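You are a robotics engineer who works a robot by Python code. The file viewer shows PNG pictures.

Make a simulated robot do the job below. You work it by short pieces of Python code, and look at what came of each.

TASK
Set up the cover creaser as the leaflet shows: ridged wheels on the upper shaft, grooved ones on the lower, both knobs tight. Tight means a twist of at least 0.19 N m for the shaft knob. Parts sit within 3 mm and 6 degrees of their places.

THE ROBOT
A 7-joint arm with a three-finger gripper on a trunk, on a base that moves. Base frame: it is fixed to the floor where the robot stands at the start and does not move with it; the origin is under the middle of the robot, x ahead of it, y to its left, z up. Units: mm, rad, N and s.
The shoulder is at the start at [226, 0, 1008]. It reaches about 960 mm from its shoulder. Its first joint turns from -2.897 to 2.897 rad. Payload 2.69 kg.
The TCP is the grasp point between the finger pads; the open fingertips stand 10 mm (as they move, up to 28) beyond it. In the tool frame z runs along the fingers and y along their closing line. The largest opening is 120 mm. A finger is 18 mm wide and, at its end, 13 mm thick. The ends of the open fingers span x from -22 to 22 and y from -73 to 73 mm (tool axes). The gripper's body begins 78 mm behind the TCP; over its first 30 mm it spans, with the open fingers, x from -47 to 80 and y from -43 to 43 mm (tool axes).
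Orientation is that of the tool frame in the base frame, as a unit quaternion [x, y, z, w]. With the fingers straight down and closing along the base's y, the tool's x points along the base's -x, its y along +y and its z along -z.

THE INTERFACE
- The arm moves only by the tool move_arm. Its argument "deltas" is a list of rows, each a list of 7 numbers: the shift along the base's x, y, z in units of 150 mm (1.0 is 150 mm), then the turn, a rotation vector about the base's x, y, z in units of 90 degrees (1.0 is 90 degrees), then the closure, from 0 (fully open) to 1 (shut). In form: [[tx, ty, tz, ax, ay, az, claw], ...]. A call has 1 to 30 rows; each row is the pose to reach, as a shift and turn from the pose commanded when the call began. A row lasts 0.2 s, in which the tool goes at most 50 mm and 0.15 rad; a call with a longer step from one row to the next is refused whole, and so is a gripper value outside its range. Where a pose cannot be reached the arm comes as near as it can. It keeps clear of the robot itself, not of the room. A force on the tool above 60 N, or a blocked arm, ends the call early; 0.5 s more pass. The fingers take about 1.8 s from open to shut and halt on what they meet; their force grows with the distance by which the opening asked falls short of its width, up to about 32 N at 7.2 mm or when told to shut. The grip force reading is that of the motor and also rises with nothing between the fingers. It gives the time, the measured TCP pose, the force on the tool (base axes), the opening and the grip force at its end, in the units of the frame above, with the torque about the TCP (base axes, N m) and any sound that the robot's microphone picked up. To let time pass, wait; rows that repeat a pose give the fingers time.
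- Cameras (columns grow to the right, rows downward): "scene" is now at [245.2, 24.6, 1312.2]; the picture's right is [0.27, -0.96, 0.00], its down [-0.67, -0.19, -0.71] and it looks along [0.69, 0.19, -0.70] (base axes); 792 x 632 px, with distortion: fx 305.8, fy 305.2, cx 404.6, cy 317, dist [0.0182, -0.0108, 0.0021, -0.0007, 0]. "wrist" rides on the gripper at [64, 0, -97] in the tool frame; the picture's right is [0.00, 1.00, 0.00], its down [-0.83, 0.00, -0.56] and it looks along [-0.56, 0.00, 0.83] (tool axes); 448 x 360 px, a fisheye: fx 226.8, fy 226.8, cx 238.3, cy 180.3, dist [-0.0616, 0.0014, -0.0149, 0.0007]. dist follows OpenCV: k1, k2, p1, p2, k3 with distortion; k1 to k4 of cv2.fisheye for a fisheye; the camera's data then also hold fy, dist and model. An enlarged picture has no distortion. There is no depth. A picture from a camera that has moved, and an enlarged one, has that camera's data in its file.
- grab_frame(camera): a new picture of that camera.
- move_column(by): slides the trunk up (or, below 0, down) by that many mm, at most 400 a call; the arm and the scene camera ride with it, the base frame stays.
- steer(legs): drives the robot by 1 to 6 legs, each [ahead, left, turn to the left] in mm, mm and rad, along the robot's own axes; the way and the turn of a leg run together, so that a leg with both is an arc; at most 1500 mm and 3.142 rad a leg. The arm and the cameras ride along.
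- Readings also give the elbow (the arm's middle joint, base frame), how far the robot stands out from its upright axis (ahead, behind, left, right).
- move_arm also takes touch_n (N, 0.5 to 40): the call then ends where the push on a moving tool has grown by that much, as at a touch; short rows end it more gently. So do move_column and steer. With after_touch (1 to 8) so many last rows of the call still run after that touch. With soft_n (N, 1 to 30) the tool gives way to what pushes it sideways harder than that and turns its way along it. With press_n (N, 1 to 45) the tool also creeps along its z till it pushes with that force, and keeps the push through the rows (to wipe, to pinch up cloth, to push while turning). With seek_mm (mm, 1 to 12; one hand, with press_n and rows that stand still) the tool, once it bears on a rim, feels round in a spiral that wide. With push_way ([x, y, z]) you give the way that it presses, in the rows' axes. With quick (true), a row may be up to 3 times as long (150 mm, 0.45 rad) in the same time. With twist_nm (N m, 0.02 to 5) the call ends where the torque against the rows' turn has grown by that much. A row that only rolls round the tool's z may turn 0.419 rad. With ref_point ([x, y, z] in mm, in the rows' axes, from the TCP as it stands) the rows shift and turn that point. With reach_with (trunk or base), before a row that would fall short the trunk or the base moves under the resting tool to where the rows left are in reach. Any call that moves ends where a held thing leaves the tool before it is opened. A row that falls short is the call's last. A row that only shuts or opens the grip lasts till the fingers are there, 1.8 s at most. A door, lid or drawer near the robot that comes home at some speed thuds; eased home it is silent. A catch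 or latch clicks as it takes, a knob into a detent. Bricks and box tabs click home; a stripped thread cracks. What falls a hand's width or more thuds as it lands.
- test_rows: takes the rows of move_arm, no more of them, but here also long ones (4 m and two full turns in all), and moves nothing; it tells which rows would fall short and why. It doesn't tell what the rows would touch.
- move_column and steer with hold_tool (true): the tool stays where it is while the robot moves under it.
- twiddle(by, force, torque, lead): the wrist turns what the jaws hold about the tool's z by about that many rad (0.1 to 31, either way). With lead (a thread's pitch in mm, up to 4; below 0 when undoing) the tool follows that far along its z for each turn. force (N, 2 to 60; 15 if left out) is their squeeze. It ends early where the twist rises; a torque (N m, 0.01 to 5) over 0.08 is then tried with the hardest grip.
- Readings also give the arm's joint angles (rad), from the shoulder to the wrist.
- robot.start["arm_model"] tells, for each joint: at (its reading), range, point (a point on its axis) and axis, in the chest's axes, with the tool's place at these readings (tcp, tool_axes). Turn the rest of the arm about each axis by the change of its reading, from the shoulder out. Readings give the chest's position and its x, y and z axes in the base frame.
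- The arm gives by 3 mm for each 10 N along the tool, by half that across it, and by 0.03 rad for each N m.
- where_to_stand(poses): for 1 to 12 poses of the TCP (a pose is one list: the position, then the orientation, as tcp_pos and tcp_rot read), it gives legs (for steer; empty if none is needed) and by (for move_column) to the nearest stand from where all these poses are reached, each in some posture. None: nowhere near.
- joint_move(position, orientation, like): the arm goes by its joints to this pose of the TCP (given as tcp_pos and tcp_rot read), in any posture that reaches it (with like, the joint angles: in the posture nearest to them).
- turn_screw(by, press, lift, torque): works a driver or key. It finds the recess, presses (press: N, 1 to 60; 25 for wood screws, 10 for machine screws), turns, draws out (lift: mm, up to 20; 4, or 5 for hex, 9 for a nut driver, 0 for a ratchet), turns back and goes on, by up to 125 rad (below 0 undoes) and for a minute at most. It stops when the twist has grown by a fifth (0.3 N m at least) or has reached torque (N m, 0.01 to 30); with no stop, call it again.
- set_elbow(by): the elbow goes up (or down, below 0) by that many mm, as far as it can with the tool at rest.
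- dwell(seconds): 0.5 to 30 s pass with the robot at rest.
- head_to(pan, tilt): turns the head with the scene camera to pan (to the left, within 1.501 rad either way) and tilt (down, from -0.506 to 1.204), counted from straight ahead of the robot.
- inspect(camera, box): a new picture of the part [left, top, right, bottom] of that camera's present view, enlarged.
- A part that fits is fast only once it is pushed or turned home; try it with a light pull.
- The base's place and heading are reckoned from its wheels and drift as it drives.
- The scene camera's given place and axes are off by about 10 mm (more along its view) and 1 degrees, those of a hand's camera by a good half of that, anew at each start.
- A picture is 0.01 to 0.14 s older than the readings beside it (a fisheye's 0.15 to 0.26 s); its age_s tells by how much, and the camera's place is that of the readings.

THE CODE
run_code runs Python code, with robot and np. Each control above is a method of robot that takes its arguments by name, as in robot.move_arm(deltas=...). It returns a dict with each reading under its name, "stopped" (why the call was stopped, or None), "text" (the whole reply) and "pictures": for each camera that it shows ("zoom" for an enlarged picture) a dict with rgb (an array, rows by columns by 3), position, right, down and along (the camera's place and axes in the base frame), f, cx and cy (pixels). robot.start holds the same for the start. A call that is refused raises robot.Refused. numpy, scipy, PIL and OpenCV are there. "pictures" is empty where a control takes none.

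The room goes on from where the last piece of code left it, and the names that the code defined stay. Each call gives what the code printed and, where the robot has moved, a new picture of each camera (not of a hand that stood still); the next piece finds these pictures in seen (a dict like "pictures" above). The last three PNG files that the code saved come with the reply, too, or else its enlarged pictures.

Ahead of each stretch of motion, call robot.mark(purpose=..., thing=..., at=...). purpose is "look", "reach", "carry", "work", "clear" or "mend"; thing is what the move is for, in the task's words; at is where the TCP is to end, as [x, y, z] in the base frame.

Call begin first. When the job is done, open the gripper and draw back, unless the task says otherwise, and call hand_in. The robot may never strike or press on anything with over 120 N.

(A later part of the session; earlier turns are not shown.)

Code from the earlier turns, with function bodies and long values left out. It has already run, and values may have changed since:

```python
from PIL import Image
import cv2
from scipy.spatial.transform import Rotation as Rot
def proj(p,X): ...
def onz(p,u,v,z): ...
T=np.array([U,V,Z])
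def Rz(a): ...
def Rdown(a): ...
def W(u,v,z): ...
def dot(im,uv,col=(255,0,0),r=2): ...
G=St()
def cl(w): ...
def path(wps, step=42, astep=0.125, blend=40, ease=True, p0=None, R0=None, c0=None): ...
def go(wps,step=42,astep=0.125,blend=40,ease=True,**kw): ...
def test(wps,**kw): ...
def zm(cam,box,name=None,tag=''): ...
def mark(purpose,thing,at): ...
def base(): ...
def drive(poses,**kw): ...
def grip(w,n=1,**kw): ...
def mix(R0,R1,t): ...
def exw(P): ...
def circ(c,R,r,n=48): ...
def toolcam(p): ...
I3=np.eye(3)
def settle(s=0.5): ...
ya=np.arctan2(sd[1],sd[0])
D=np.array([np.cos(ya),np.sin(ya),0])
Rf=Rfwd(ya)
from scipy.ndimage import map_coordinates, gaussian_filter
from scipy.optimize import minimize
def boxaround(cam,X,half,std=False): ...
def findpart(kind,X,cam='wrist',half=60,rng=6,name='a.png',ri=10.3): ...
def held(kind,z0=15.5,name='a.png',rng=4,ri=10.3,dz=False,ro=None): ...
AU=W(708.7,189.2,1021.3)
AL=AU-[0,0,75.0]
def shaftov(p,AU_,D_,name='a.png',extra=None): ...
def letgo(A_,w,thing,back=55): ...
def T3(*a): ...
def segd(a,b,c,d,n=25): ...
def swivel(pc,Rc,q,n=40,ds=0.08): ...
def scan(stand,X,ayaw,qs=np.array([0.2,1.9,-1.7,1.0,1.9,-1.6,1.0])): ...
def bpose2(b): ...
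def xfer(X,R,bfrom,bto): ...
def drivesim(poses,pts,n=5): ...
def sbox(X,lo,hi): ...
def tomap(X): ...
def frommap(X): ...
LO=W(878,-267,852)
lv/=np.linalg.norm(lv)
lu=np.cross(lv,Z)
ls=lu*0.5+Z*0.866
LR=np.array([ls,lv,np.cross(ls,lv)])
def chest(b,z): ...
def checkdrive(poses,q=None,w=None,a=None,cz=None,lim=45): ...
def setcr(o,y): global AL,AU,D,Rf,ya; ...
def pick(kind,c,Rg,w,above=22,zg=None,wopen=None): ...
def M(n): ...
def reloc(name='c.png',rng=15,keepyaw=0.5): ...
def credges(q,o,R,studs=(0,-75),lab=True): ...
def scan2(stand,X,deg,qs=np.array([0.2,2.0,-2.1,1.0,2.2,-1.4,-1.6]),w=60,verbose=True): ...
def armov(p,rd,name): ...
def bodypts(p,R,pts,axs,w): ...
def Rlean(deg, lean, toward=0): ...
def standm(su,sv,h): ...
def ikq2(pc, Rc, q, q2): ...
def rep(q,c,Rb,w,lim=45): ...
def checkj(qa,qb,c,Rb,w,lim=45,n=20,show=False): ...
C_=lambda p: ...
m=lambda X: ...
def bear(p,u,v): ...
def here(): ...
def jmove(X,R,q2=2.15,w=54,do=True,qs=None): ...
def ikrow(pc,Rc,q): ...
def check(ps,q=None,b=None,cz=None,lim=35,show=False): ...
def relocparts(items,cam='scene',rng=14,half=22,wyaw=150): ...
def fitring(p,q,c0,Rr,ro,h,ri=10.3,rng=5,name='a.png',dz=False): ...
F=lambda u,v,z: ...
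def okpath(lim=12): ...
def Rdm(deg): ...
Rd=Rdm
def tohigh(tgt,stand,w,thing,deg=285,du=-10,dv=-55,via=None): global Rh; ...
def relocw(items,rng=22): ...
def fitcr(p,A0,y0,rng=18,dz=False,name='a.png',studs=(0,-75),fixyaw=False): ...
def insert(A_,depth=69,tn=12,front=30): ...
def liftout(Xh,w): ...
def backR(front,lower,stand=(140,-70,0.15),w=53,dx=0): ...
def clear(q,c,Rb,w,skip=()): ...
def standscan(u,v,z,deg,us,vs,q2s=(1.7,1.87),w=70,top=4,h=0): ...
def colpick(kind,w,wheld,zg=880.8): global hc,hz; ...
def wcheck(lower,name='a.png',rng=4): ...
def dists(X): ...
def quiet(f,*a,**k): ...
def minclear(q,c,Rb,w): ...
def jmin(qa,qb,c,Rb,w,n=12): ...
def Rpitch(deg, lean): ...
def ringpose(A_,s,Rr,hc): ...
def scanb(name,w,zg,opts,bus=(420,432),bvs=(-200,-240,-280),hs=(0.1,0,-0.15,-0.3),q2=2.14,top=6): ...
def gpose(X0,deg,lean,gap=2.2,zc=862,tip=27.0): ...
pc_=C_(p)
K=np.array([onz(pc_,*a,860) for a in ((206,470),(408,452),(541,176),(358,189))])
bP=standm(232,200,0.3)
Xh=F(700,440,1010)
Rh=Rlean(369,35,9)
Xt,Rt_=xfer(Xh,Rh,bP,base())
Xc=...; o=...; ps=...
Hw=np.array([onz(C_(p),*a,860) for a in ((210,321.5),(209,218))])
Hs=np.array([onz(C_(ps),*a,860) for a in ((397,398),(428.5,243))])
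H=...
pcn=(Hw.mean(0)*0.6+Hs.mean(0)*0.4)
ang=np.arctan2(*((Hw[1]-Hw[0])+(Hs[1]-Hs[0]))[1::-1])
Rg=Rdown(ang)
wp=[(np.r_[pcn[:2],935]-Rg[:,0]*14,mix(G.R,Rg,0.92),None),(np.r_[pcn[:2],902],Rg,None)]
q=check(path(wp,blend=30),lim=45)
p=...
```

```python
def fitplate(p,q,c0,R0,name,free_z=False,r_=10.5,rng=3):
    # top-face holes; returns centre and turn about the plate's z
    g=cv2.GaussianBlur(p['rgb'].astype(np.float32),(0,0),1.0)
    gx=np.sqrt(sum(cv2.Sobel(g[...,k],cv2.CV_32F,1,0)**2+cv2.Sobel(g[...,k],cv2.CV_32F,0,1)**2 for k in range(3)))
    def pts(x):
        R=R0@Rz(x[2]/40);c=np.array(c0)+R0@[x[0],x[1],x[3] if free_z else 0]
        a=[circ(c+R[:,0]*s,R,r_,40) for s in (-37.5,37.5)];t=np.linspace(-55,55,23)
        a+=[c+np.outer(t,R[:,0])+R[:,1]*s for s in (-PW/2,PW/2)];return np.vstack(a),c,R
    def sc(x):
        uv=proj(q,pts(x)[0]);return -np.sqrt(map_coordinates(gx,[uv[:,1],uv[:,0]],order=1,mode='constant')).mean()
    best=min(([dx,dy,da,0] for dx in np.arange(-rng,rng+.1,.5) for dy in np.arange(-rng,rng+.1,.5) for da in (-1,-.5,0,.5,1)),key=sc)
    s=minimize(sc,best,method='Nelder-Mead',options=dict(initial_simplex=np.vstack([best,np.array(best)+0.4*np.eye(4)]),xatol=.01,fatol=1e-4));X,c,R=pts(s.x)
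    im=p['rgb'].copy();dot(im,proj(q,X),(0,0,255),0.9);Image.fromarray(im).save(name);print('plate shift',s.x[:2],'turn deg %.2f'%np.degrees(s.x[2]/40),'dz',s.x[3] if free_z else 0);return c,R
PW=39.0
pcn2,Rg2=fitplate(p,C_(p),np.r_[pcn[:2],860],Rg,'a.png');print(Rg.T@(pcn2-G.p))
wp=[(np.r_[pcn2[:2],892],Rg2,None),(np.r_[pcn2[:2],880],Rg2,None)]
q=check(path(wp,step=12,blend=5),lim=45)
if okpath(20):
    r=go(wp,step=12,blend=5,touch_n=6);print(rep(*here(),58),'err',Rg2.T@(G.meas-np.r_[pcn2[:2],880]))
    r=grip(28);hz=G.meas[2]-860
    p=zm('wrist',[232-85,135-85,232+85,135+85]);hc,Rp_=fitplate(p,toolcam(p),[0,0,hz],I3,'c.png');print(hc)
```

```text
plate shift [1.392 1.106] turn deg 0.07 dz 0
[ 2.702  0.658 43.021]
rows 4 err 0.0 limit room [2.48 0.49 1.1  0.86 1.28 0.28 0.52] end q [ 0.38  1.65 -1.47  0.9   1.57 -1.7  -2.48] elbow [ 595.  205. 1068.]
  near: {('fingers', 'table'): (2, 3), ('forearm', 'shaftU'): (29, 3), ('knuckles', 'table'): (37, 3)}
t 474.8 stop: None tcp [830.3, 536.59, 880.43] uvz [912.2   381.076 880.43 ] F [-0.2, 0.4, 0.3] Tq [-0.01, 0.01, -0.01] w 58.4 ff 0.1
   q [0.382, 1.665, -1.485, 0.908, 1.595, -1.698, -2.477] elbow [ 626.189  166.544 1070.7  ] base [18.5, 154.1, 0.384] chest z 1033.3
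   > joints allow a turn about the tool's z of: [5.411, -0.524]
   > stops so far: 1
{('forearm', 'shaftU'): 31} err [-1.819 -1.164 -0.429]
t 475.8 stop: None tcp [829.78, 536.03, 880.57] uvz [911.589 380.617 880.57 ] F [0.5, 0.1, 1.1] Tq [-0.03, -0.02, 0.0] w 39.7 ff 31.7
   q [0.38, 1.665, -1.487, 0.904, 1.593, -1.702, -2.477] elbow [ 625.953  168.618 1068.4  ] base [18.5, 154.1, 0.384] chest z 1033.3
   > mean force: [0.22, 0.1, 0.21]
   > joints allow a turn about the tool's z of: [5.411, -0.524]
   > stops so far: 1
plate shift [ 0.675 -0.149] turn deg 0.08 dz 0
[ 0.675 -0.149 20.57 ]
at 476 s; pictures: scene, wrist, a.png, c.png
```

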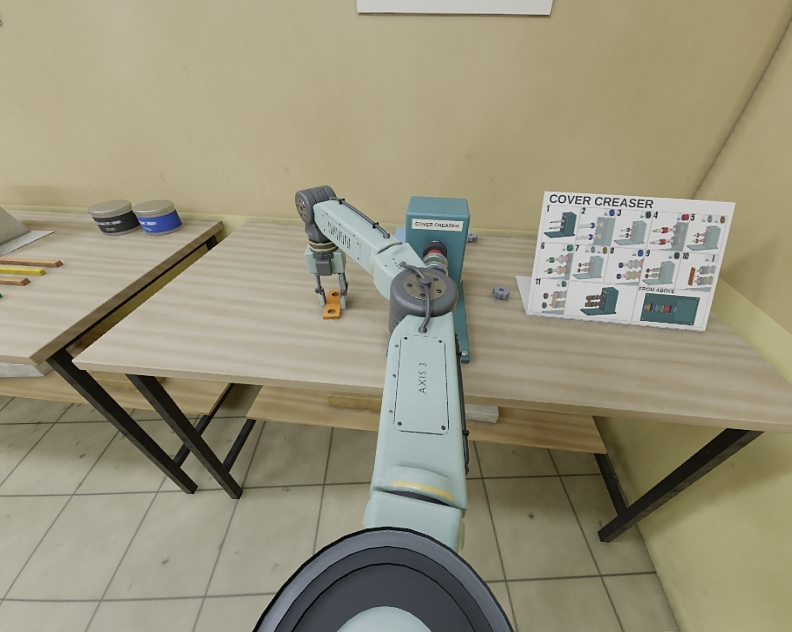

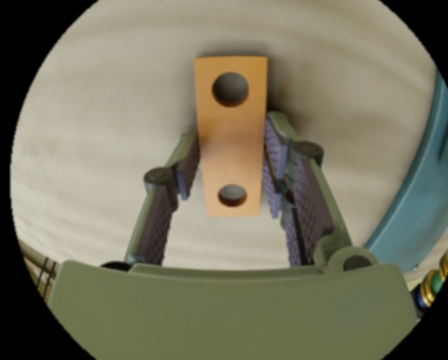

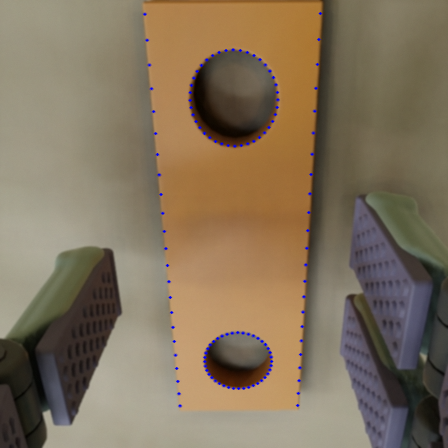

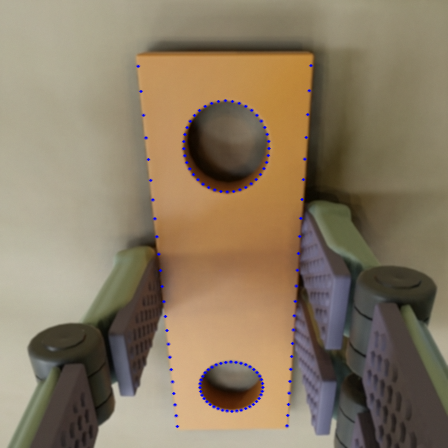

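```python
bR=standm(112,-60,0.15);AM_=(AU+AL)/2
Xi=AM_-D*82;Xt,Rt_=xfer(Xi,Rf,bR,base());print('travel',m(Xt))
wp=[(G.p+[0,0,45]-Rg2[:,0]*8,mix(G.R,Rt_,0.04),None),((G.p+Xt)/2+[0,0,55],mix(G.R,Rt_,0.45),None),(Xt,Rt_,None)]
ps=path(wp,blend=40);q=check(ps,lim=50,show=True);checkdrive([bR],q,40,lim=70)
print('plate lowest',min(min((p_+R_@[sx,sy,31])[2] for sx in (-57,57) for sy in (-20,20)) for p_,R_,_ in ps))
test(wp,blend=40)
```

```text
travel [708.828 519.904 983.8  ]
0 [860. 442. 900.] elbow [ 594.  195. 1080.] [ 0.41  1.69 -1.47  0.96  1.59 -1.7  -2.45]
3 [826. 458. 952.] elbow [ 582.  131. 1111.] [ 0.59  1.77 -1.43  1.45  1.47 -1.55 -2.14]
6 [788. 480. 984.] elbow [ 568.  102. 1136.] [ 0.68  1.85 -1.44  1.83  1.19 -1.44 -1.81]
9 [755. 497. 986.] elbow [ 567.  105. 1141.] [ 0.68  1.87 -1.55  2.1   0.78 -1.48 -1.47]
12 [723. 513. 984.] elbow [ 578.  142. 1133.] [ 0.56  1.87 -1.76  2.24  0.34 -1.7  -1.22]
rows 15 err 0.0 limit room [2.17 0.29 0.69 0.32 1.27 0.19 0.55] end q [ 0.48  1.87 -1.88  2.25  0.17 -1.82 -1.13] elbow [ 582.  170. 1131.]
  near: {('fingers', 'table'): (21, 0), ('forearm', 'shaftU'): (37, 0)}
  drive near: {('fingers', 'shaftU'): (41, np.float64(0.85)), ('fingers', 'shaftL'): (41, np.float64(0.85))} base u max 19 v min -94
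plate lowest 867.0815743757411
every row is in reach
at 476 s; pictures: scene, wrist
```

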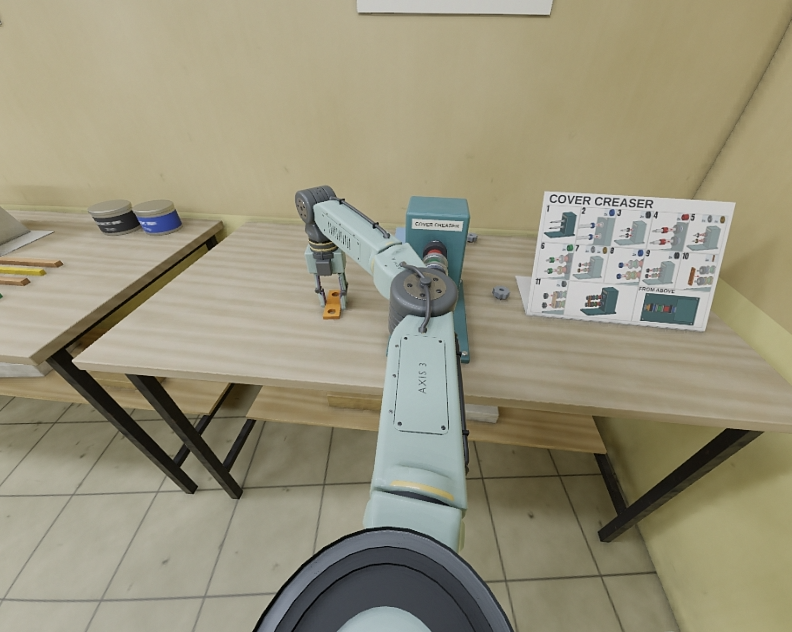

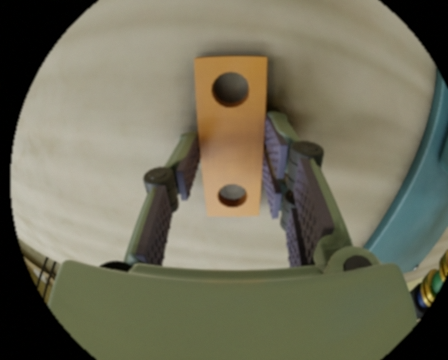

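```python
mark('carry','orange plate',AM_+D*0)
go(wp,blend=40);checkdrive([bR],w=40,lim=70);drive([bR]);settle()
o,y=reloc('b.png',rng=14);print(G.score)
p=zm('wrist',[232-85,135-85,232+85,135+85]);hc,Rp_=fitplate(p,toolcam(p),[hc[0],hc[1],hz],I3,'c.png');print(hc)
```

```text
t 479.2 stop: None tcp [672.2, 599.85, 985.33] uvz [767.801 471.333 985.33 ] F [0.0, 0.1, -0.4] Tq [-0.02, 0.03, 0.01] w 39.7 ff 32.1
   q [0.485, 1.852, -1.873, 2.251, 0.159, -1.822, -1.141] elbow [ 610.415  130.264 1129.5  ] base [18.5, 154.1, 0.384] chest z 1037.6
   > joints allow a turn about the tool's z of: [5.585, -2.094]
   > stops so far: 1
  drive near: {('fingers', 'shaftU'): (42, np.float64(0.85)), ('fingers', 'shaftL'): (42, np.float64(0.85))} base u max 19 v min -94
legs [[-178.074 -193.165   -0.146]]
t 481.5 stop: None tcp [613.02, 263.58, 984.6] uvz [650.008 150.858 984.6  ] F [0.0, -0.5, -0.9] Tq [0.01, 0.05, 0.01] w 39.7 ff 31.3
   q [0.483, 1.852, -1.878, 2.25, 0.152, -1.826, -1.14] elbow [ 447.529 -162.316 1127.6  ] base [-99.0, -79.3, 0.236] chest z 1038.2
   > stops so far: 1
creaser shift along,left -1.8 -6.0 dz 0.0 yaw -0.54 deg score 759
758.8225851730658
plate shift [0.229 0.005] turn deg -0.02 dz 0
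[ 0.904 -0.144 20.57 ]
at 482 s; pictures: scene, wrist, b.png, c.png
```

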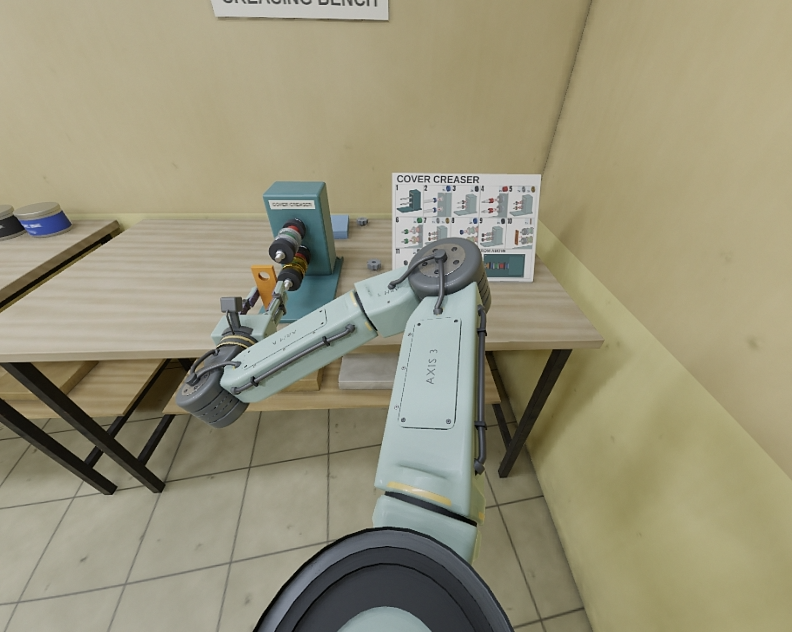

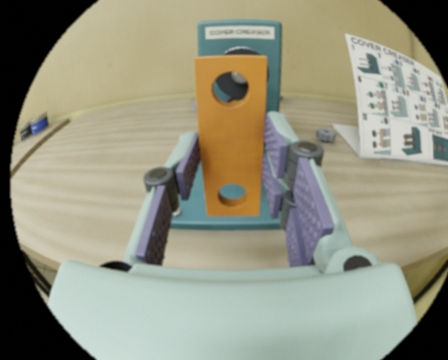

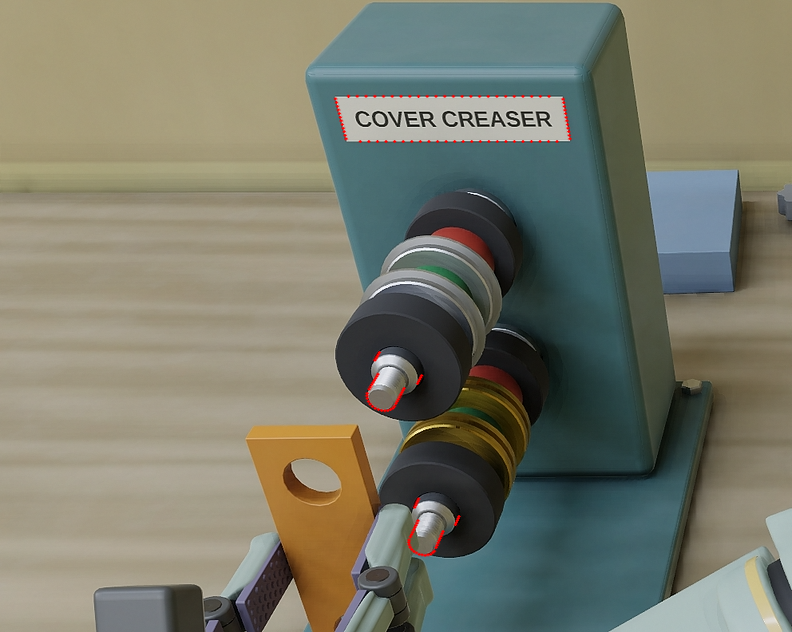

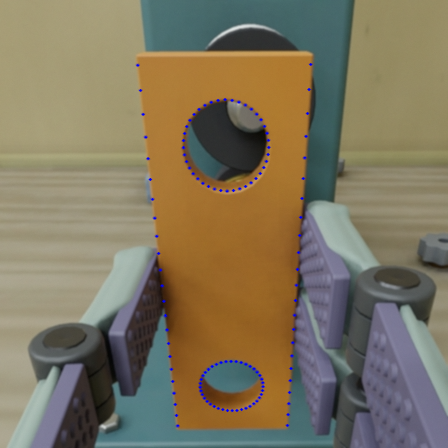

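```python
setcr(o+D*1.5,y+np.radians(0.15));AM_=(AU+AL)/2
def platepose(s,dy=0,dz=0): return AM_+D*s+Rz(ya)@[0,dy,dz]-Rf@hc   # s: rear face along the shafts
r=go([(platepose(-28,0,-0.5),Rf,None),(platepose(5,0,-0.5),Rf,None)],step=12,blend=8,touch_n=8);settle()
print('rear face',Rf.T@(G.p+G.R@hc-AM_),'tilt',np.degrees(Rot.from_matrix(Rf.T@G.R).as_rotvec()))
p=zm('wrist',[232-85,135-85,232+85,135+85]);q=toolcam(p);im=p['rgb'].copy();sr=(Rf.T@(G.p+G.R@hc-AM_))[2]
for sx in (-37.5,37.5):
    dot(im,proj(q,circ(hc+[sx,0,-sr],I3,4.8,20)),(255,0,0),0.8)
Image.fromarray(im).save('a.png')
p=zm('wrist',[232-30,88-30,232+30,88+30]);q=toolcam(p);im=p['rgb'].copy();dot(im,proj(q,circ(hc+[37.5,0,-sr],I3,4.8,20)),(255,0,0),1);dot(im,proj(q,circ(hc+[37.5,0,0],I3,10.5,40)),(0,0,255),1);Image.fromarray(im).save('b.png')
p=zm('scene',[245,215,325,315],'c.png')
```

```text
AU [ 736.197  135.938 1021.3  ] yaw 5.367653707169396 OFF [-42.579  52.463   0.096]
t 486.1 stop: None tcp [683.49, 263.95, 980.72] uvz [719.429 138.743 980.72 ] F [0.0, -1.1, -2.0] Tq [0.02, 0.0, 0.0] w 39.7 ff 32.2
   q [0.511, 1.838, -1.895, 2.07, 0.12, -1.632, -1.159] elbow [ 444.499 -172.947 1121.   ] base [-99.2, -79.7, 0.236] chest z 1038.2
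   > joints allow a turn about the tool's z of: [5.585, -2.094]
   > stops so far: 1
rear face [-2.035 -1.447  3.503] tilt [-0.111 -0.116 -0.069]
at 487 s; pictures: scene, wrist, a.png, b.png, c.png
```

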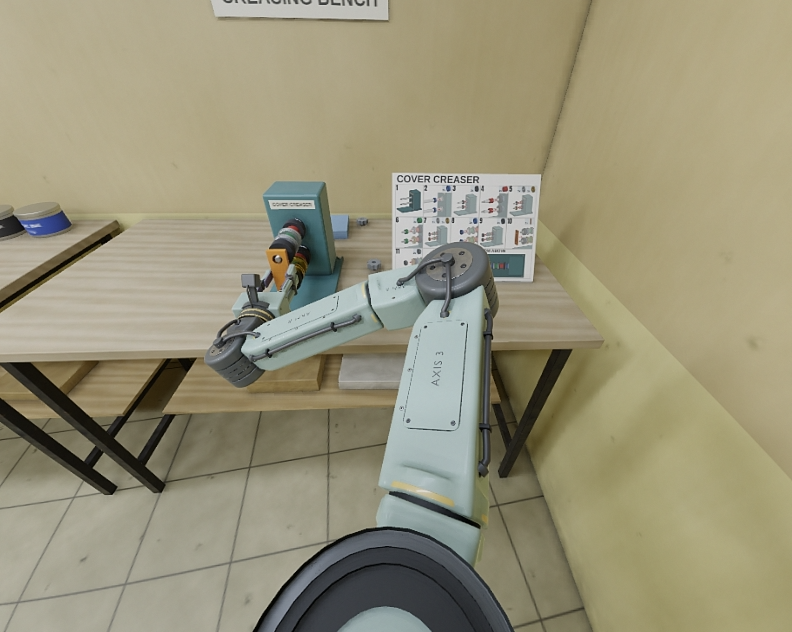

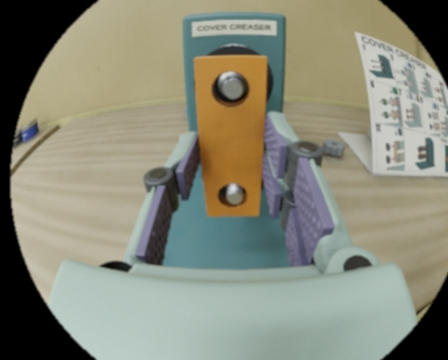

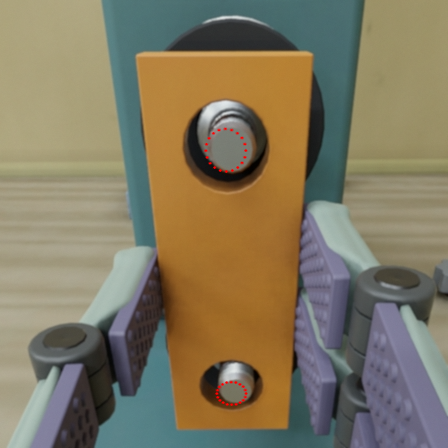

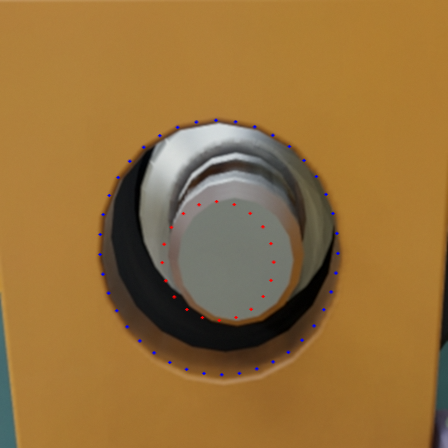

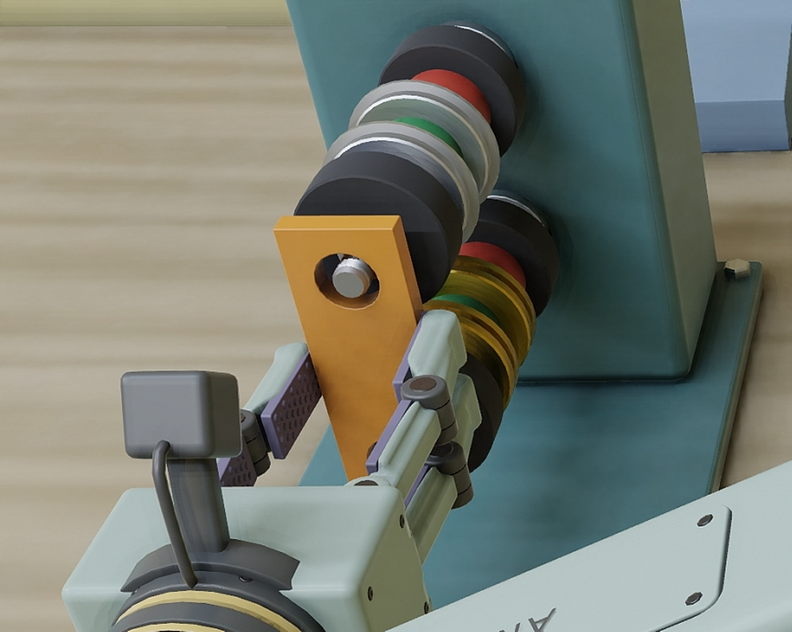

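```python
r=go([(platepose(6.5,0,-1.9),Rf,None),(platepose(30,0,-1.9),Rf,None)],step=6,blend=1,touch_n=15)
e=Rf.T@(G.meas+G.R@hc-AM_);print('rear face',e,'front at %.1f'%(e[2]+10))
p=zm('wrist',[232-85,135-85,232+85,135+85],'a.png')
p=zm('scene',[245,210,325,310],'c.png')
```

```text
t 488.4 stop: stopped in row 6: the force on the tool changed by as much as was asked; the commanded pose now lies on the row's line, as far along as the tool got tcp [700.78, 264.71, 982.28] uvz [736.581 136.429 982.28 ] F [-5.1, -0.2, -1.6] Tq [-0.02, 0.09, -0.03] w 39.7 ff 32.1
   q [0.515, 1.831, -1.895, 2.026, 0.115, -1.587, -1.166] elbow [ 447.863 -173.451 1119.9  ] base [-99.1, -79.7, 0.236] chest z 1038.2
   > joints allow a turn about the tool's z of: [5.585, -2.094]
   > stops so far: 1
   > stopped in row 6: the force on the tool changed by as much as was asked; the commanded pose now lies on the row's line, as far along as the tool got
rear face [-0.686 -0.61  20.919] front at 30.9
at 488 s; pictures: scene, wrist, a.png, c.png
```

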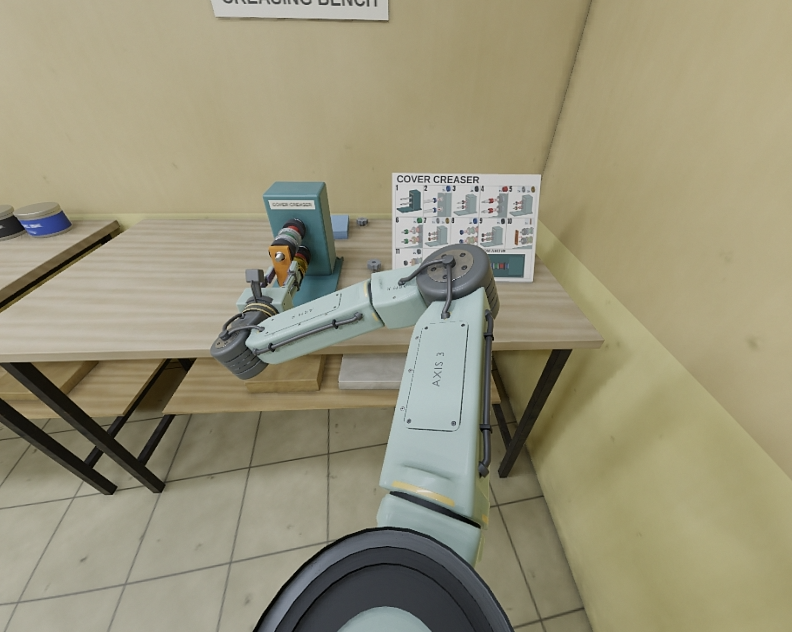

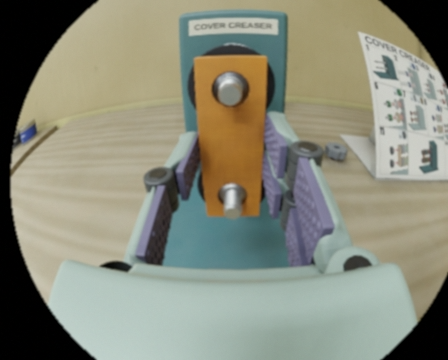

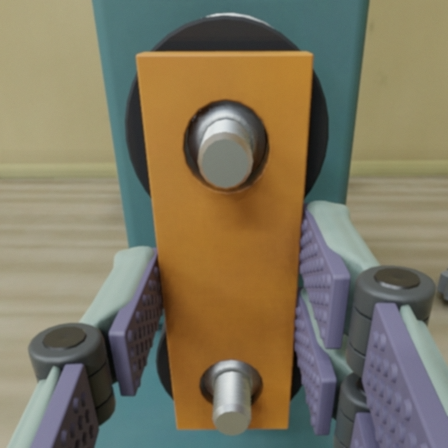

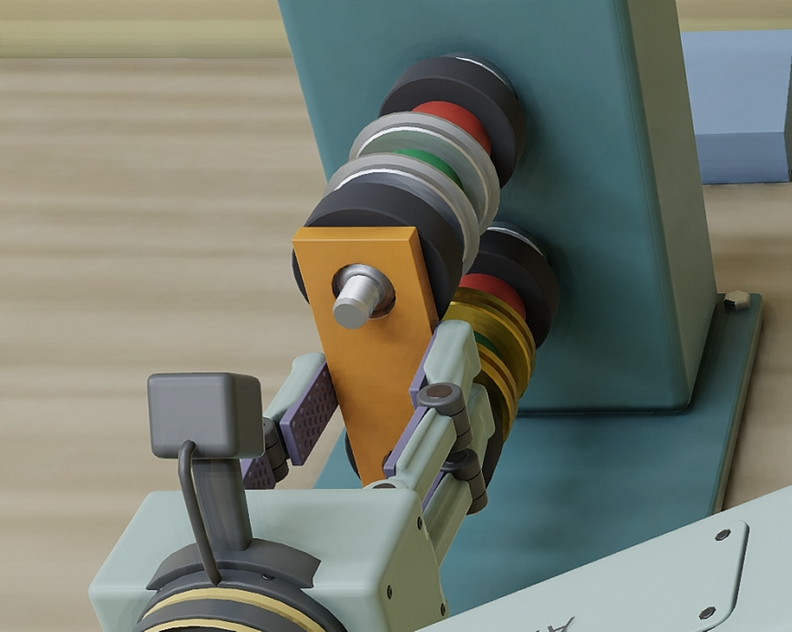

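```python
Xb=platepose(-40,0,-1)
mark('clear','orange plate',Xb);grip(58,quiet=True);r=go([(Xb,Rf,None)]);settle()
pk=zm('scene',boxaround('scene',M('knob1'),16),'a.png');pw=zm('wrist',boxaround('wrist',M('knob1')-[0,0,10],30),'b.png')
p=zm('scene',[245,210,325,310],'c.png')
print(m(M('knob1')),LO,lv,lu,ls,LR)
c,Rb=chest(standm(300,-30,0.15),1034)
for deg in range(180,390,15):
    Rg=Rd(deg);X=np.r_[M('knob1')[:2],884.5]
    qp,e=ikq2(Rb.T@(X-c),Rb.T@Rg,[0.6,1.7,-1.5,1.0,1.6,-1.7,np.radians(195-deg)],1.72);print(deg,np.round(qp,2),'%.1f'%e,rep(qp,c,Rb,58,40))
```

```text
t 491.9 stop: None tcp [640.47, 257.39, 981.53] uvz [675.928 139.905 981.53 ] F [0.5, -0.5, 0.4] Tq [0.0, -0.02, 0.01] w 58.5 ff 0.0
   q [0.52, 1.833, -1.883, 2.196, 0.11, -1.749, -1.161] elbow [ 443.296 -175.677 1119.6  ] base [-99.2, -79.7, 0.236] chest z 1038.2
   > joints allow a turn about the tool's z of: [5.585, -2.094]
   > stops so far: 1
[957.697   0.782 873.874] [ 911.405 -107.3    852.   ] [-0.152  0.988  0.   ] [ 0.988  0.152 -0.   ] [0.494 0.076 0.866] [[ 0.494  0.076  0.866]
 [-0.152  0.988  0.   ]
 [-0.856 -0.132  0.5  ]]
180 [ 0.61  1.72 -1.57  1.02  1.7  -1.65  0.56] 0.0 {('fingers', 'leaflet'): 16, ('knuckles', 'leaflet'): 15, ('body', 'leaflet'): 13, ('wrist', 'leaflet'): 23}
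195 [ 0.61  1.72 -1.57  1.02  1.7  -1.65  0.3 ] 0.0 {('fingers', 'leaflet'): 14, ('knuckles', 'leaflet'): 14, ('body', 'leaflet'): 12, ('wrist', 'leaflet'): 23}
210 [ 0.61  1.72 -1.57  1.02  1.7  -1.65  0.04] 0.0 {('fingers', 'leaflet'): 14, ('knuckles', 'leaflet'): 17, ('body', 'leaflet'): -2, ('camera', 'leaflet'): 30, ('wrist', 'leaflet'): 23}
225 [ 0.61  1.72 -1.57  1.02  1.7  -1.65 -0.23] 0.0 {('fingers', 'leaflet'): 17, ('knuckles', 'leaflet'): 24, ('body', 'leaflet'): -4, ('camera', 'leaflet'): 16, ('wrist', 'leaflet'): 23}
240 [ 0.61  1.72 -1.57  1.02  1.7  -1.65 -0.49] 0.0 {('fingers', 'leaflet'): 22, ('knuckles', 'leaflet'): 31, ('body', 'leaflet'): -3, ('camera', 'leaflet'): 3, ('wrist', 'leaflet'): 23}
255 [ 0.61  1.72 -1.57  1.02  1.7  -1.65 -0.75] 0.0 {('fingers', 'leaflet'): 29, ('knuckles', 'leaflet'): 40, ('body', 'leaflet'): 3, ('camera', 'leaflet'): -12, ('wrist', 'leaflet'): 23}
270 [ 0.61  1.72 -1.57  1.02  1.7  -1.65 -1.01] 0.0 {('fingers', 'leaflet'): 36, ('knuckles', 'leaflet'): 34, ('body', 'leaflet'): 11, ('camera', 'leaflet'): -20, ('wrist', 'leaflet'): 23}
285 [ 0.61  1.72 -1.57  1.02  1.7  -1.65 -1.27] 0.0 {('fingers', 'leaflet'): 28, ('knuckles', 'leaflet'): 25, ('body', 'leaflet'): 9, ('camera', 'leaflet'): -18, ('wrist', 'leaflet'): 23}
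300 [ 0.61  1.72 -1.57  1.02  1.7  -1.65 -1.53] 0.0 {('fingers', 'leaflet'): 21, ('knuckles', 'leaflet'): 18, ('body', 'leaflet'): -4, ('camera', 'leaflet'): -11, ('wrist', 'leaflet'): 23}
315 [ 0.61  1.72 -1.57  1.02  1.7  -1.65 -1.8 ] 0.0 {('fingers', 'leaflet'): 16, ('knuckles', 'leaflet'): 15, ('body', 'leaflet'): -4, ('camera', 'leaflet'): 3, ('wrist', 'leaflet'): 23}
330 [ 0.61  1.72 -1.57  1.02  1.7  -1.65 -2.06] 0.0 {('fingers', 'leaflet'): 14, ('knuckles', 'leaflet'): 14, ('body', 'leaflet'): -2, ('camera', 'leaflet'): 18, ('wrist', 'leaflet'): 23}
345 [ 0.61  1.72 -1.57  1.02  1.7  -1.65 -2.32] 0.0 {('fingers', 'leaflet'): 14, ('knuckles', 'leaflet'): 17, ('body', 'leaflet'): 4, ('camera', 'leaflet'): 34, ('wrist', 'leaflet'): 23}
360 [ 0.61  1.72 -1.57  1.02  1.7  -1.65 -2.58] 0.0 {('fingers', 'leaflet'): 16, ('knuckles', 'leaflet'): 15, ('body', 'leaflet'): 13, ('wrist', 'leaflet'): 23}
375 [ 0.61  1.72 -1.57  1.02  1.7  -1.65 -2.84] 0.0 {('fingers', 'leaflet'): 14, ('knuckles', 'leaflet'): 14, ('body', 'leaflet'): 12, ('wrist', 'leaflet'): 23}
at 492 s; pictures: scene, wrist, a.png, b.png, c.png
```

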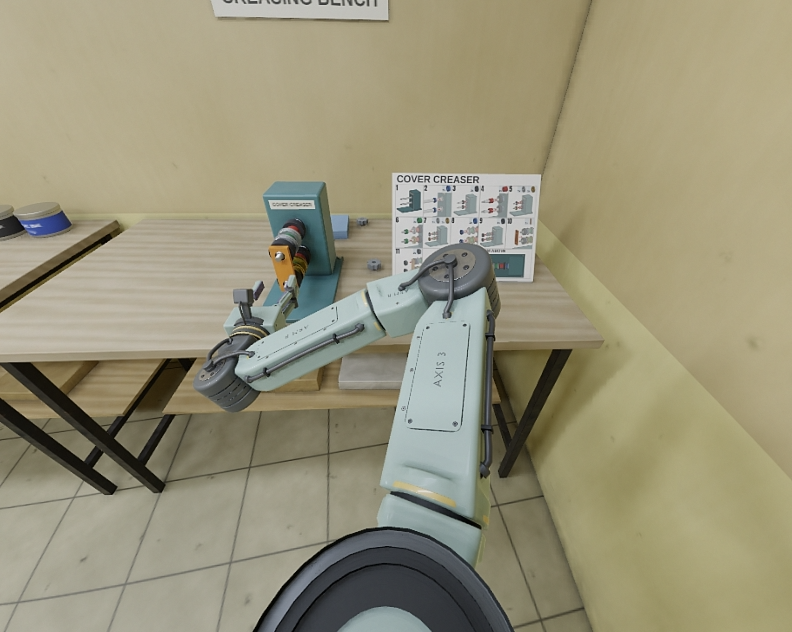

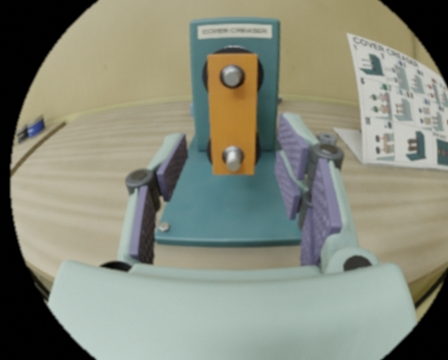

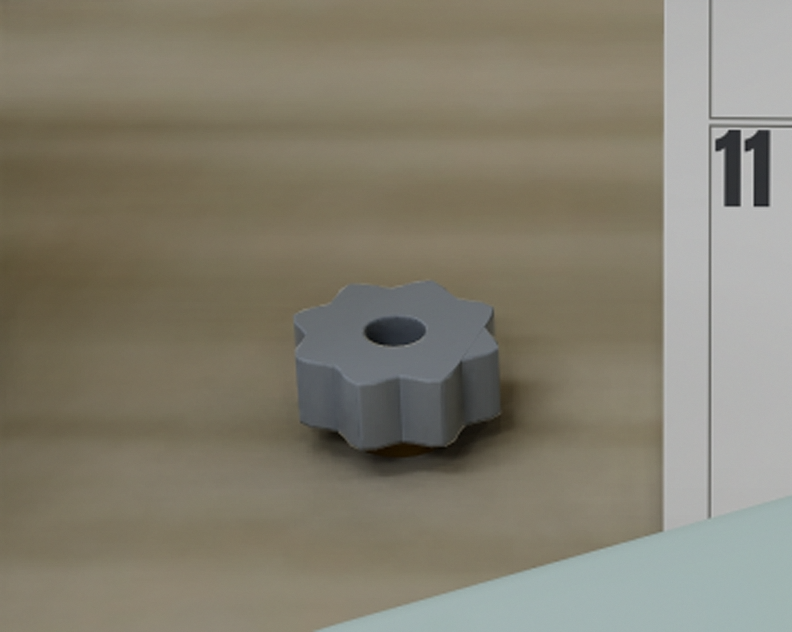

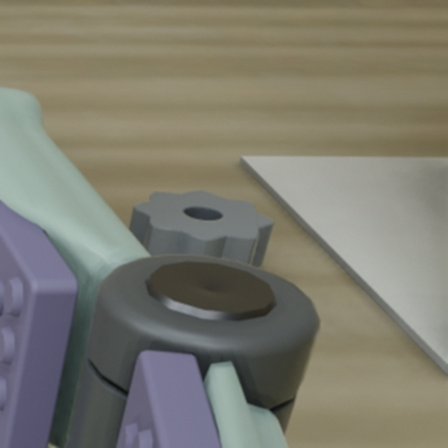

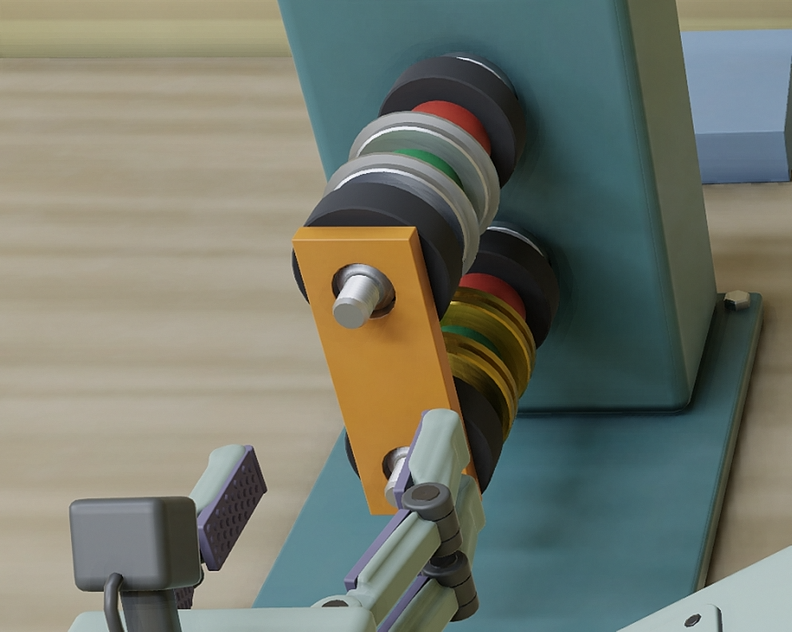

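```python
pc_=C_(pk);tips=np.array([onz(pc_,*a,874) for a in ((357,384),(441,381),(498,347),(494,310),(430,281),(348,285),(295,316),(297,356))]);kc=tips.mean(0)
d=np.array([m(t)-m(kc) for t in tips]);an=np.degrees(np.arctan2(d[:,1],d[:,0]));print(m(kc),m(onz(pc_,395,331,874)),np.round(np.hypot(d[:,0],d[:,1]),1),np.round(an,1),'phase',np.degrees(np.angle(np.exp(8j*np.radians(an)).mean()))/8)
print('hole',np.linalg.norm(onz(pc_,364,331,874)-onz(pc_,426,331,874)))
t0_=onz(pc_,357,384,874);zs_=np.arange(850,874,.25);uv=proj(pc_,np.array([[t0_[0],t0_[1],z] for z in zs_]));print('star bottom z',zs_[np.argmin(abs(uv[:,1]-446))])
for st in ((300,-30,0.15),(290,-60,0.15),(285,-60,0.05)):
  bP=standm(*st)
  for hu,hv,hz_,ln in ((850,10,1010,35),):
    Xh=F(hu,hv,hz_);Rh=Rlean(360,ln,0);Xt,Rt_=xfer(Xh,Rh,bP,base());print(st,'travel',m(Xt))
    wp=[(G.p-D*15+W(0,-25,0),mix(G.R,Rt_,0.15),None),(Xt,Rt_,cl(58))]
    q=check(path(wp,blend=40),lim=40);checkdrive([bP],q,58)
    Rg=Rd(360);check(path([(F(940,5,935),Rg,None),(F(957,1,915),Rg,None),(F(957,1,884),Rg,None)],p0=Xh,R0=Rh,c0=cl(58),step=20),q=q,b=bP,lim=40)
```

```text
[956.824   1.184 874.   ] [957.251   1.217 874.   ] [22.6 22.9 22.7 22.5 22.8 23.  22.5 22.3] [ 162.2 -153.  -106.4  -65.8  -16.6   28.4   72.1  116.3] phase -17.836811770569973
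hole 13.03201003902276
star bottom z 859.25
(300, -30, 0.15) travel [ 656.781  -11.159 1010.   ]
rows 9 err 0.0 limit room [1.71 0.29 0.72 0.25 1.42 0.28 0.96] end q [ 1.15  1.87 -1.31  2.01  1.44 -1.33 -2.04] elbow [ 323. -322. 1153.]
  near: {}
  drive near: {} base u max 77 v min -88
rows 10 err 0.0 limit room [1.75 0.3  0.97 0.62 1.11 0.32 0.42] end q [ 0.62  1.72 -1.59  1.03  1.71 -1.63 -2.58] elbow [ 635. -161. 1093.]
  near: {('fingers', 'leaflet'): (16, 9), ('knuckles', 'leaflet'): (11, 7), ('body', 'leaflet'): (13, 8), ('camera', 'leaflet'): (38, 6), ('fingers', 'table'): (6, 9), ('wrist', 'leaflet'): (23, 9)}
(290, -60, 0.15) travel [ 666.648   18.885 1010.   ]
rows 9 err 0.0 limit room [1.81 0.29 0.72 0.27 1.44 0.28 1.01] end q [ 1.05  1.87 -1.32  1.96  1.42 -1.36 -2.  ] elbow [ 347. -301. 1152.]
  near: {}
  drive near: {} base u max 67 v min -94
rows 10 err 0.0 limit room [1.84 0.3  0.98 0.67 1.14 0.31 0.42] end q [ 0.53  1.71 -1.58  0.94  1.69 -1.64 -2.58] elbow [ 635. -161. 1089.]
  near: {('fingers', 'leaflet'): (16, 9), ('knuckles', 'leaflet'): (11, 7), ('body', 'leaflet'): (13, 8), ('camera', 'leaflet'): (38, 6), ('fingers', 'table'): (6, 9), ('wrist', 'leaflet'): (23, 9)}
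(285, -60, 0.05) travel [ 661.588   74.919 1010.   ]
rows 10 err 0.0 limit room [1.91 0.29 0.72 0.27 1.45 0.29 1.  ] end q [ 0.95  1.87 -1.33  1.95  1.42 -1.35 -2.01] elbow [ 373. -274. 1152.]
  near: {('fingers', 'shaftU'): (40, 4)}
  drive near: {} base u max 59 v min -88
rows 10 err 0.0 limit room [1.95 0.3  0.98 0.68 1.14 0.31 0.4 ] end q [ 0.41  1.71 -1.59  0.9   1.69 -1.65 -2.6 ] elbow [ 632. -155. 1088.]
  near: {('fingers', 'leaflet'): (16, 9), ('knuckles', 'leaflet'): (11, 7), ('body', 'leaflet'): (13, 8), ('camera', 'leaflet'): (38, 6), ('fingers', 'table'): (6, 9), ('wrist', 'leaflet'): (23, 9)}
at 492 s; pictures: none, as the robot has not moved
```

```python
bP=standm(292,-55,0.13);Xh=F(850,18,1010);Rh=Rlean(364.7,35,0);Xt,Rt_=xfer(Xh,Rh,bP,base());print('travel',m(Xt))
wp=[(G.p-D*15+W(0,-25,0),mix(G.R,Rt_,0.15),None),(Xt,Rt_,cl(54))]
q=check(path(wp,blend=40),lim=45);checkdrive([bP],q,54)
if okpath(25):
    mark('reach','knob',F(957,1,884));go(wp,blend=40);checkdrive([bP]);drive([bP]);settle()
    o,y=reloc('b.png',rng=14);print(G.score)
    pw=zm('wrist',boxaround('wrist',M('knob1'),40),'a.png');ps=zm('scene',boxaround('scene',M('knob1'),20),'c.png')
```

```text
travel [ 663.014   33.014 1010.   ]
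rows 9 err 0.0 limit room [1.83 0.28 0.72 0.26 1.44 0.29 0.93] end q [ 1.03  1.87 -1.32  1.97  1.42 -1.36 -2.07] elbow [ 353. -295. 1154.]
  near: {('fingers', 'shaftU'): (42, 2), ('fingers', 'shaftL'): (44, 0)}
  drive near: {} base u max 68 v min -88
t 494.8 stop: None tcp [667.0, 105.77, 1010.54] uvz [ 675.189  -14.017 1010.54 ] F [0.6, -0.2, 1.2] Tq [-0.01, 0.0, -0.01] w 54.5 ff 0.0
   q [1.031, 1.866, -1.316, 1.967, 1.422, -1.363, -2.068] elbow [ 335.303 -312.821 1148.6  ] base [-99.2, -79.7, 0.236] chest z 1037.9
   > joints allow a turn about the tool's z of: [5.236, -0.873]
   > stops so far: 1
  drive near: {} base u max 68 v min -88
legs [[182.974 -22.092  -0.024]]
t 496.8 stop: None tcp [855.3, 103.02, 1009.54] uvz [ 860.026  -50.069 1009.54 ] F [0.0, -1.2, -0.4] Tq [0.0, 0.03, 0.0] w 54.5 ff 0.1
   q [1.031, 1.866, -1.316, 1.967, 1.421, -1.363, -2.068] elbow [ 512.24  -337.443 1151.5  ] base [87.0, -64.7, 0.204] chest z 1037.2
   > stops so far: 1
creaser shift along,left 0.2 -1.1 dz 0.0 yaw -0.28 deg score 643
642.6774577545616
at 497 s; pictures: scene, wrist, b.png, a.png, c.png
```

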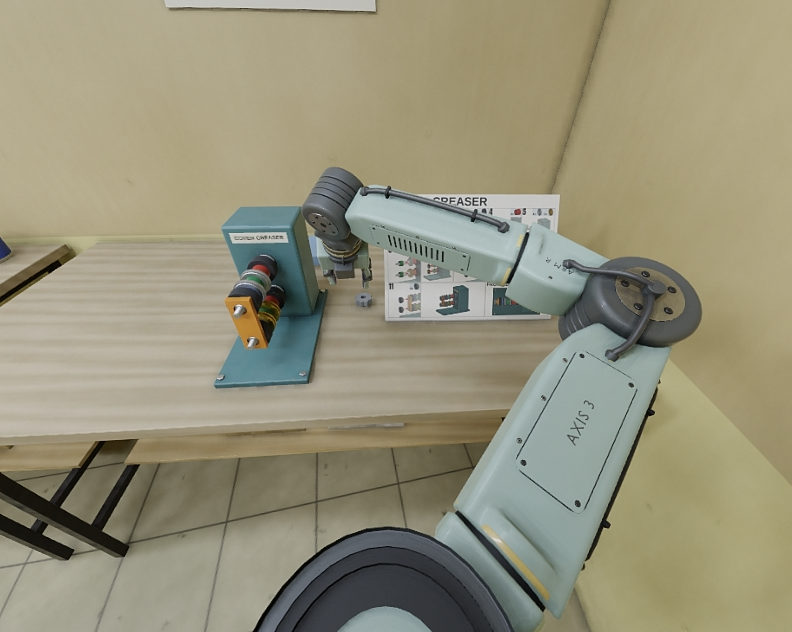

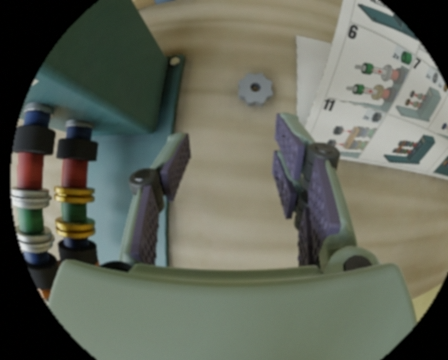

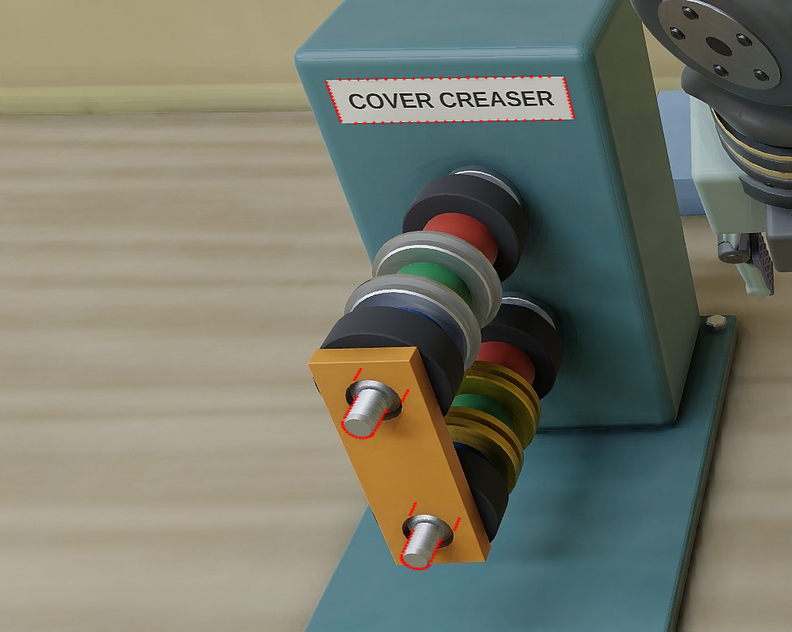

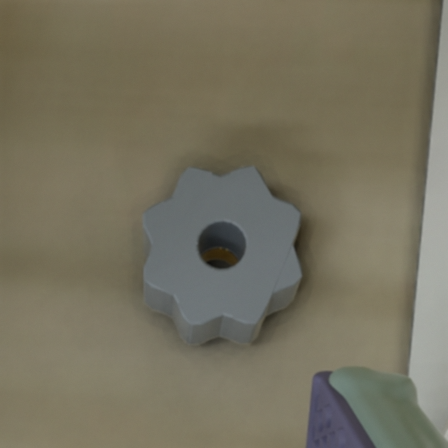

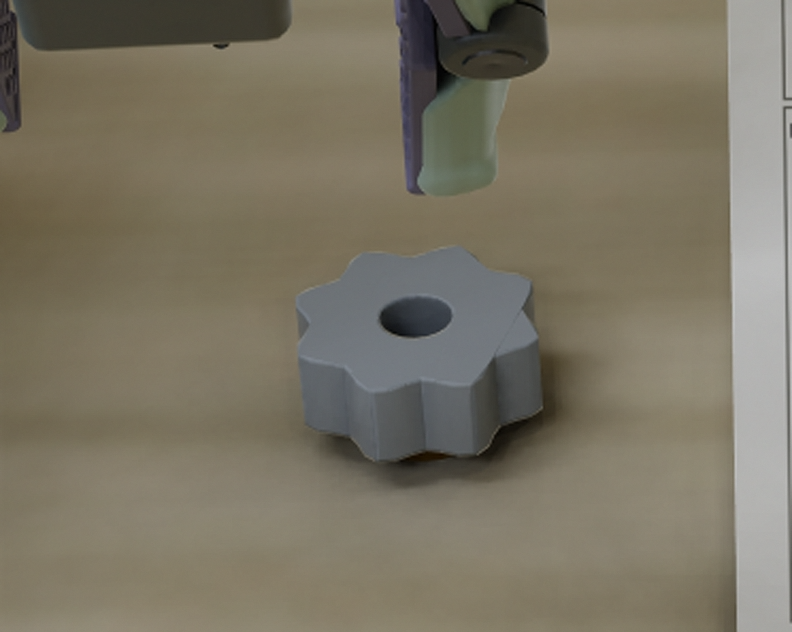

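```python
def starpts(c,R):
    P=[]
    for k in range(8):
        a=np.radians(22.5+45*k);vt=[22.7*np.array([np.cos(a+s),np.sin(a+s)]) for s in (-0.06,0.06)];vv=[18.6*np.array([np.cos(a+s),np.sin(a+s)]) for s in (-np.pi/8,np.pi/8)]
        for t in (0.2,0.5,0.8): P+=[vv[0]+(vt[0]-vv[0])*t,vv[1]+(vt[1]-vv[1])*t]
        P.append((vt[0]+vt[1])/2)
    P=np.array(P);return np.vstack([c+P@R[:,:2].T,circ(c,R,6.6,32)])
def fitstar(p,q,c0,R0,name,rng=3,arng=3,free_z=False):
    g=cv2.GaussianBlur(p['rgb'].astype(np.float32),(0,0),1.2)
    gx=np.sqrt(sum(cv2.Sobel(g[...,k],cv2.CV_32F,1,0)**2+cv2.Sobel(g[...,k],cv2.CV_32F,0,1)**2 for k in range(3)))
    def pts(x):
        R=R0@Rz(x[2]/20);c=np.array(c0)+R0@[x[0],x[1],x[3] if free_z else 0];return starpts(c,R),c,R
    def sc(x):
        uv=proj(q,pts(x)[0]);return -np.sqrt(map_coordinates(gx,[uv[:,1],uv[:,0]],order=1,mode='constant')).mean()
    best=min(([dx,dy,da,0] for dx in np.arange(-rng,rng+.1,.5) for dy in np.arange(-rng,rng+.1,.5) for da in np.arange(-arng,arng+.1,1.5)*np.pi/9),key=sc)
    s=minimize(sc,best,method='Nelder-Mead',options=dict(initial_simplex=np.vstack([best,np.array(best)+0.4*np.eye(4)]),xatol=.01,fatol=1e-4));X,c,R=pts(s.x)
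    im=p['rgb'].copy();dot(im,proj(q,X),(255,0,0),0.9);Image.fromarray(im).save(name);print('star shift',s.x[:2],'turn deg %.2f'%np.degrees(s.x[2]/20),'dz',s.x[3] if free_z else 0);return c,R
k1=np.r_[M('knob1')[:2],874];Rg=Rd(364.7)
ca,Ra=fitstar(pw,C_(pw),k1,Rg,'a.png',rng=7);cb,Rb_=fitstar(ps,C_(ps),k1,Rg,'c.png',rng=7)
pst=zm('wrist',[0,95,150,305],'b.png')
setcr(o+D*1.5,y+np.radians(0.15))
kc=(ca+cb)/2;Rg=mix(Ra,Rb_,0.5);print(m(kc))
wp=[(np.r_[kc[:2],945]+F(0,9,0)-F(14,0,0),mix(G.R,Rg,0.92),None),(np.r_[kc[:2],912],Rg,None)]
q=check(path(wp,blend=25,step=35),lim=40)
```

```text
star shift [2.886 1.615] turn deg -0.39 dz 0
star shift [0.394 1.091] turn deg -0.25 dz 0
AU [ 737.808  134.712 1021.3  ] yaw 5.240606473620445 OFF [-44.609  53.309   0.099]
[958.138   1.186 874.   ]
rows 7 err 0.0 limit room [1.87 0.3  1.   0.67 1.15 0.32 0.32] end q [ 0.5   1.75 -1.56  0.91  1.71 -1.69 -2.68] elbow [ 635. -155. 1101.]
  near: {('fingers', 'leaflet'): (21, 5), ('knuckles', 'leaflet'): (13, 5), ('body', 'leaflet'): (13, 6), ('wrist', 'leaflet'): (30, 6), ('fingers', 'table'): (34, 6)}
at 497 s; pictures: a.png, c.png, b.png
```

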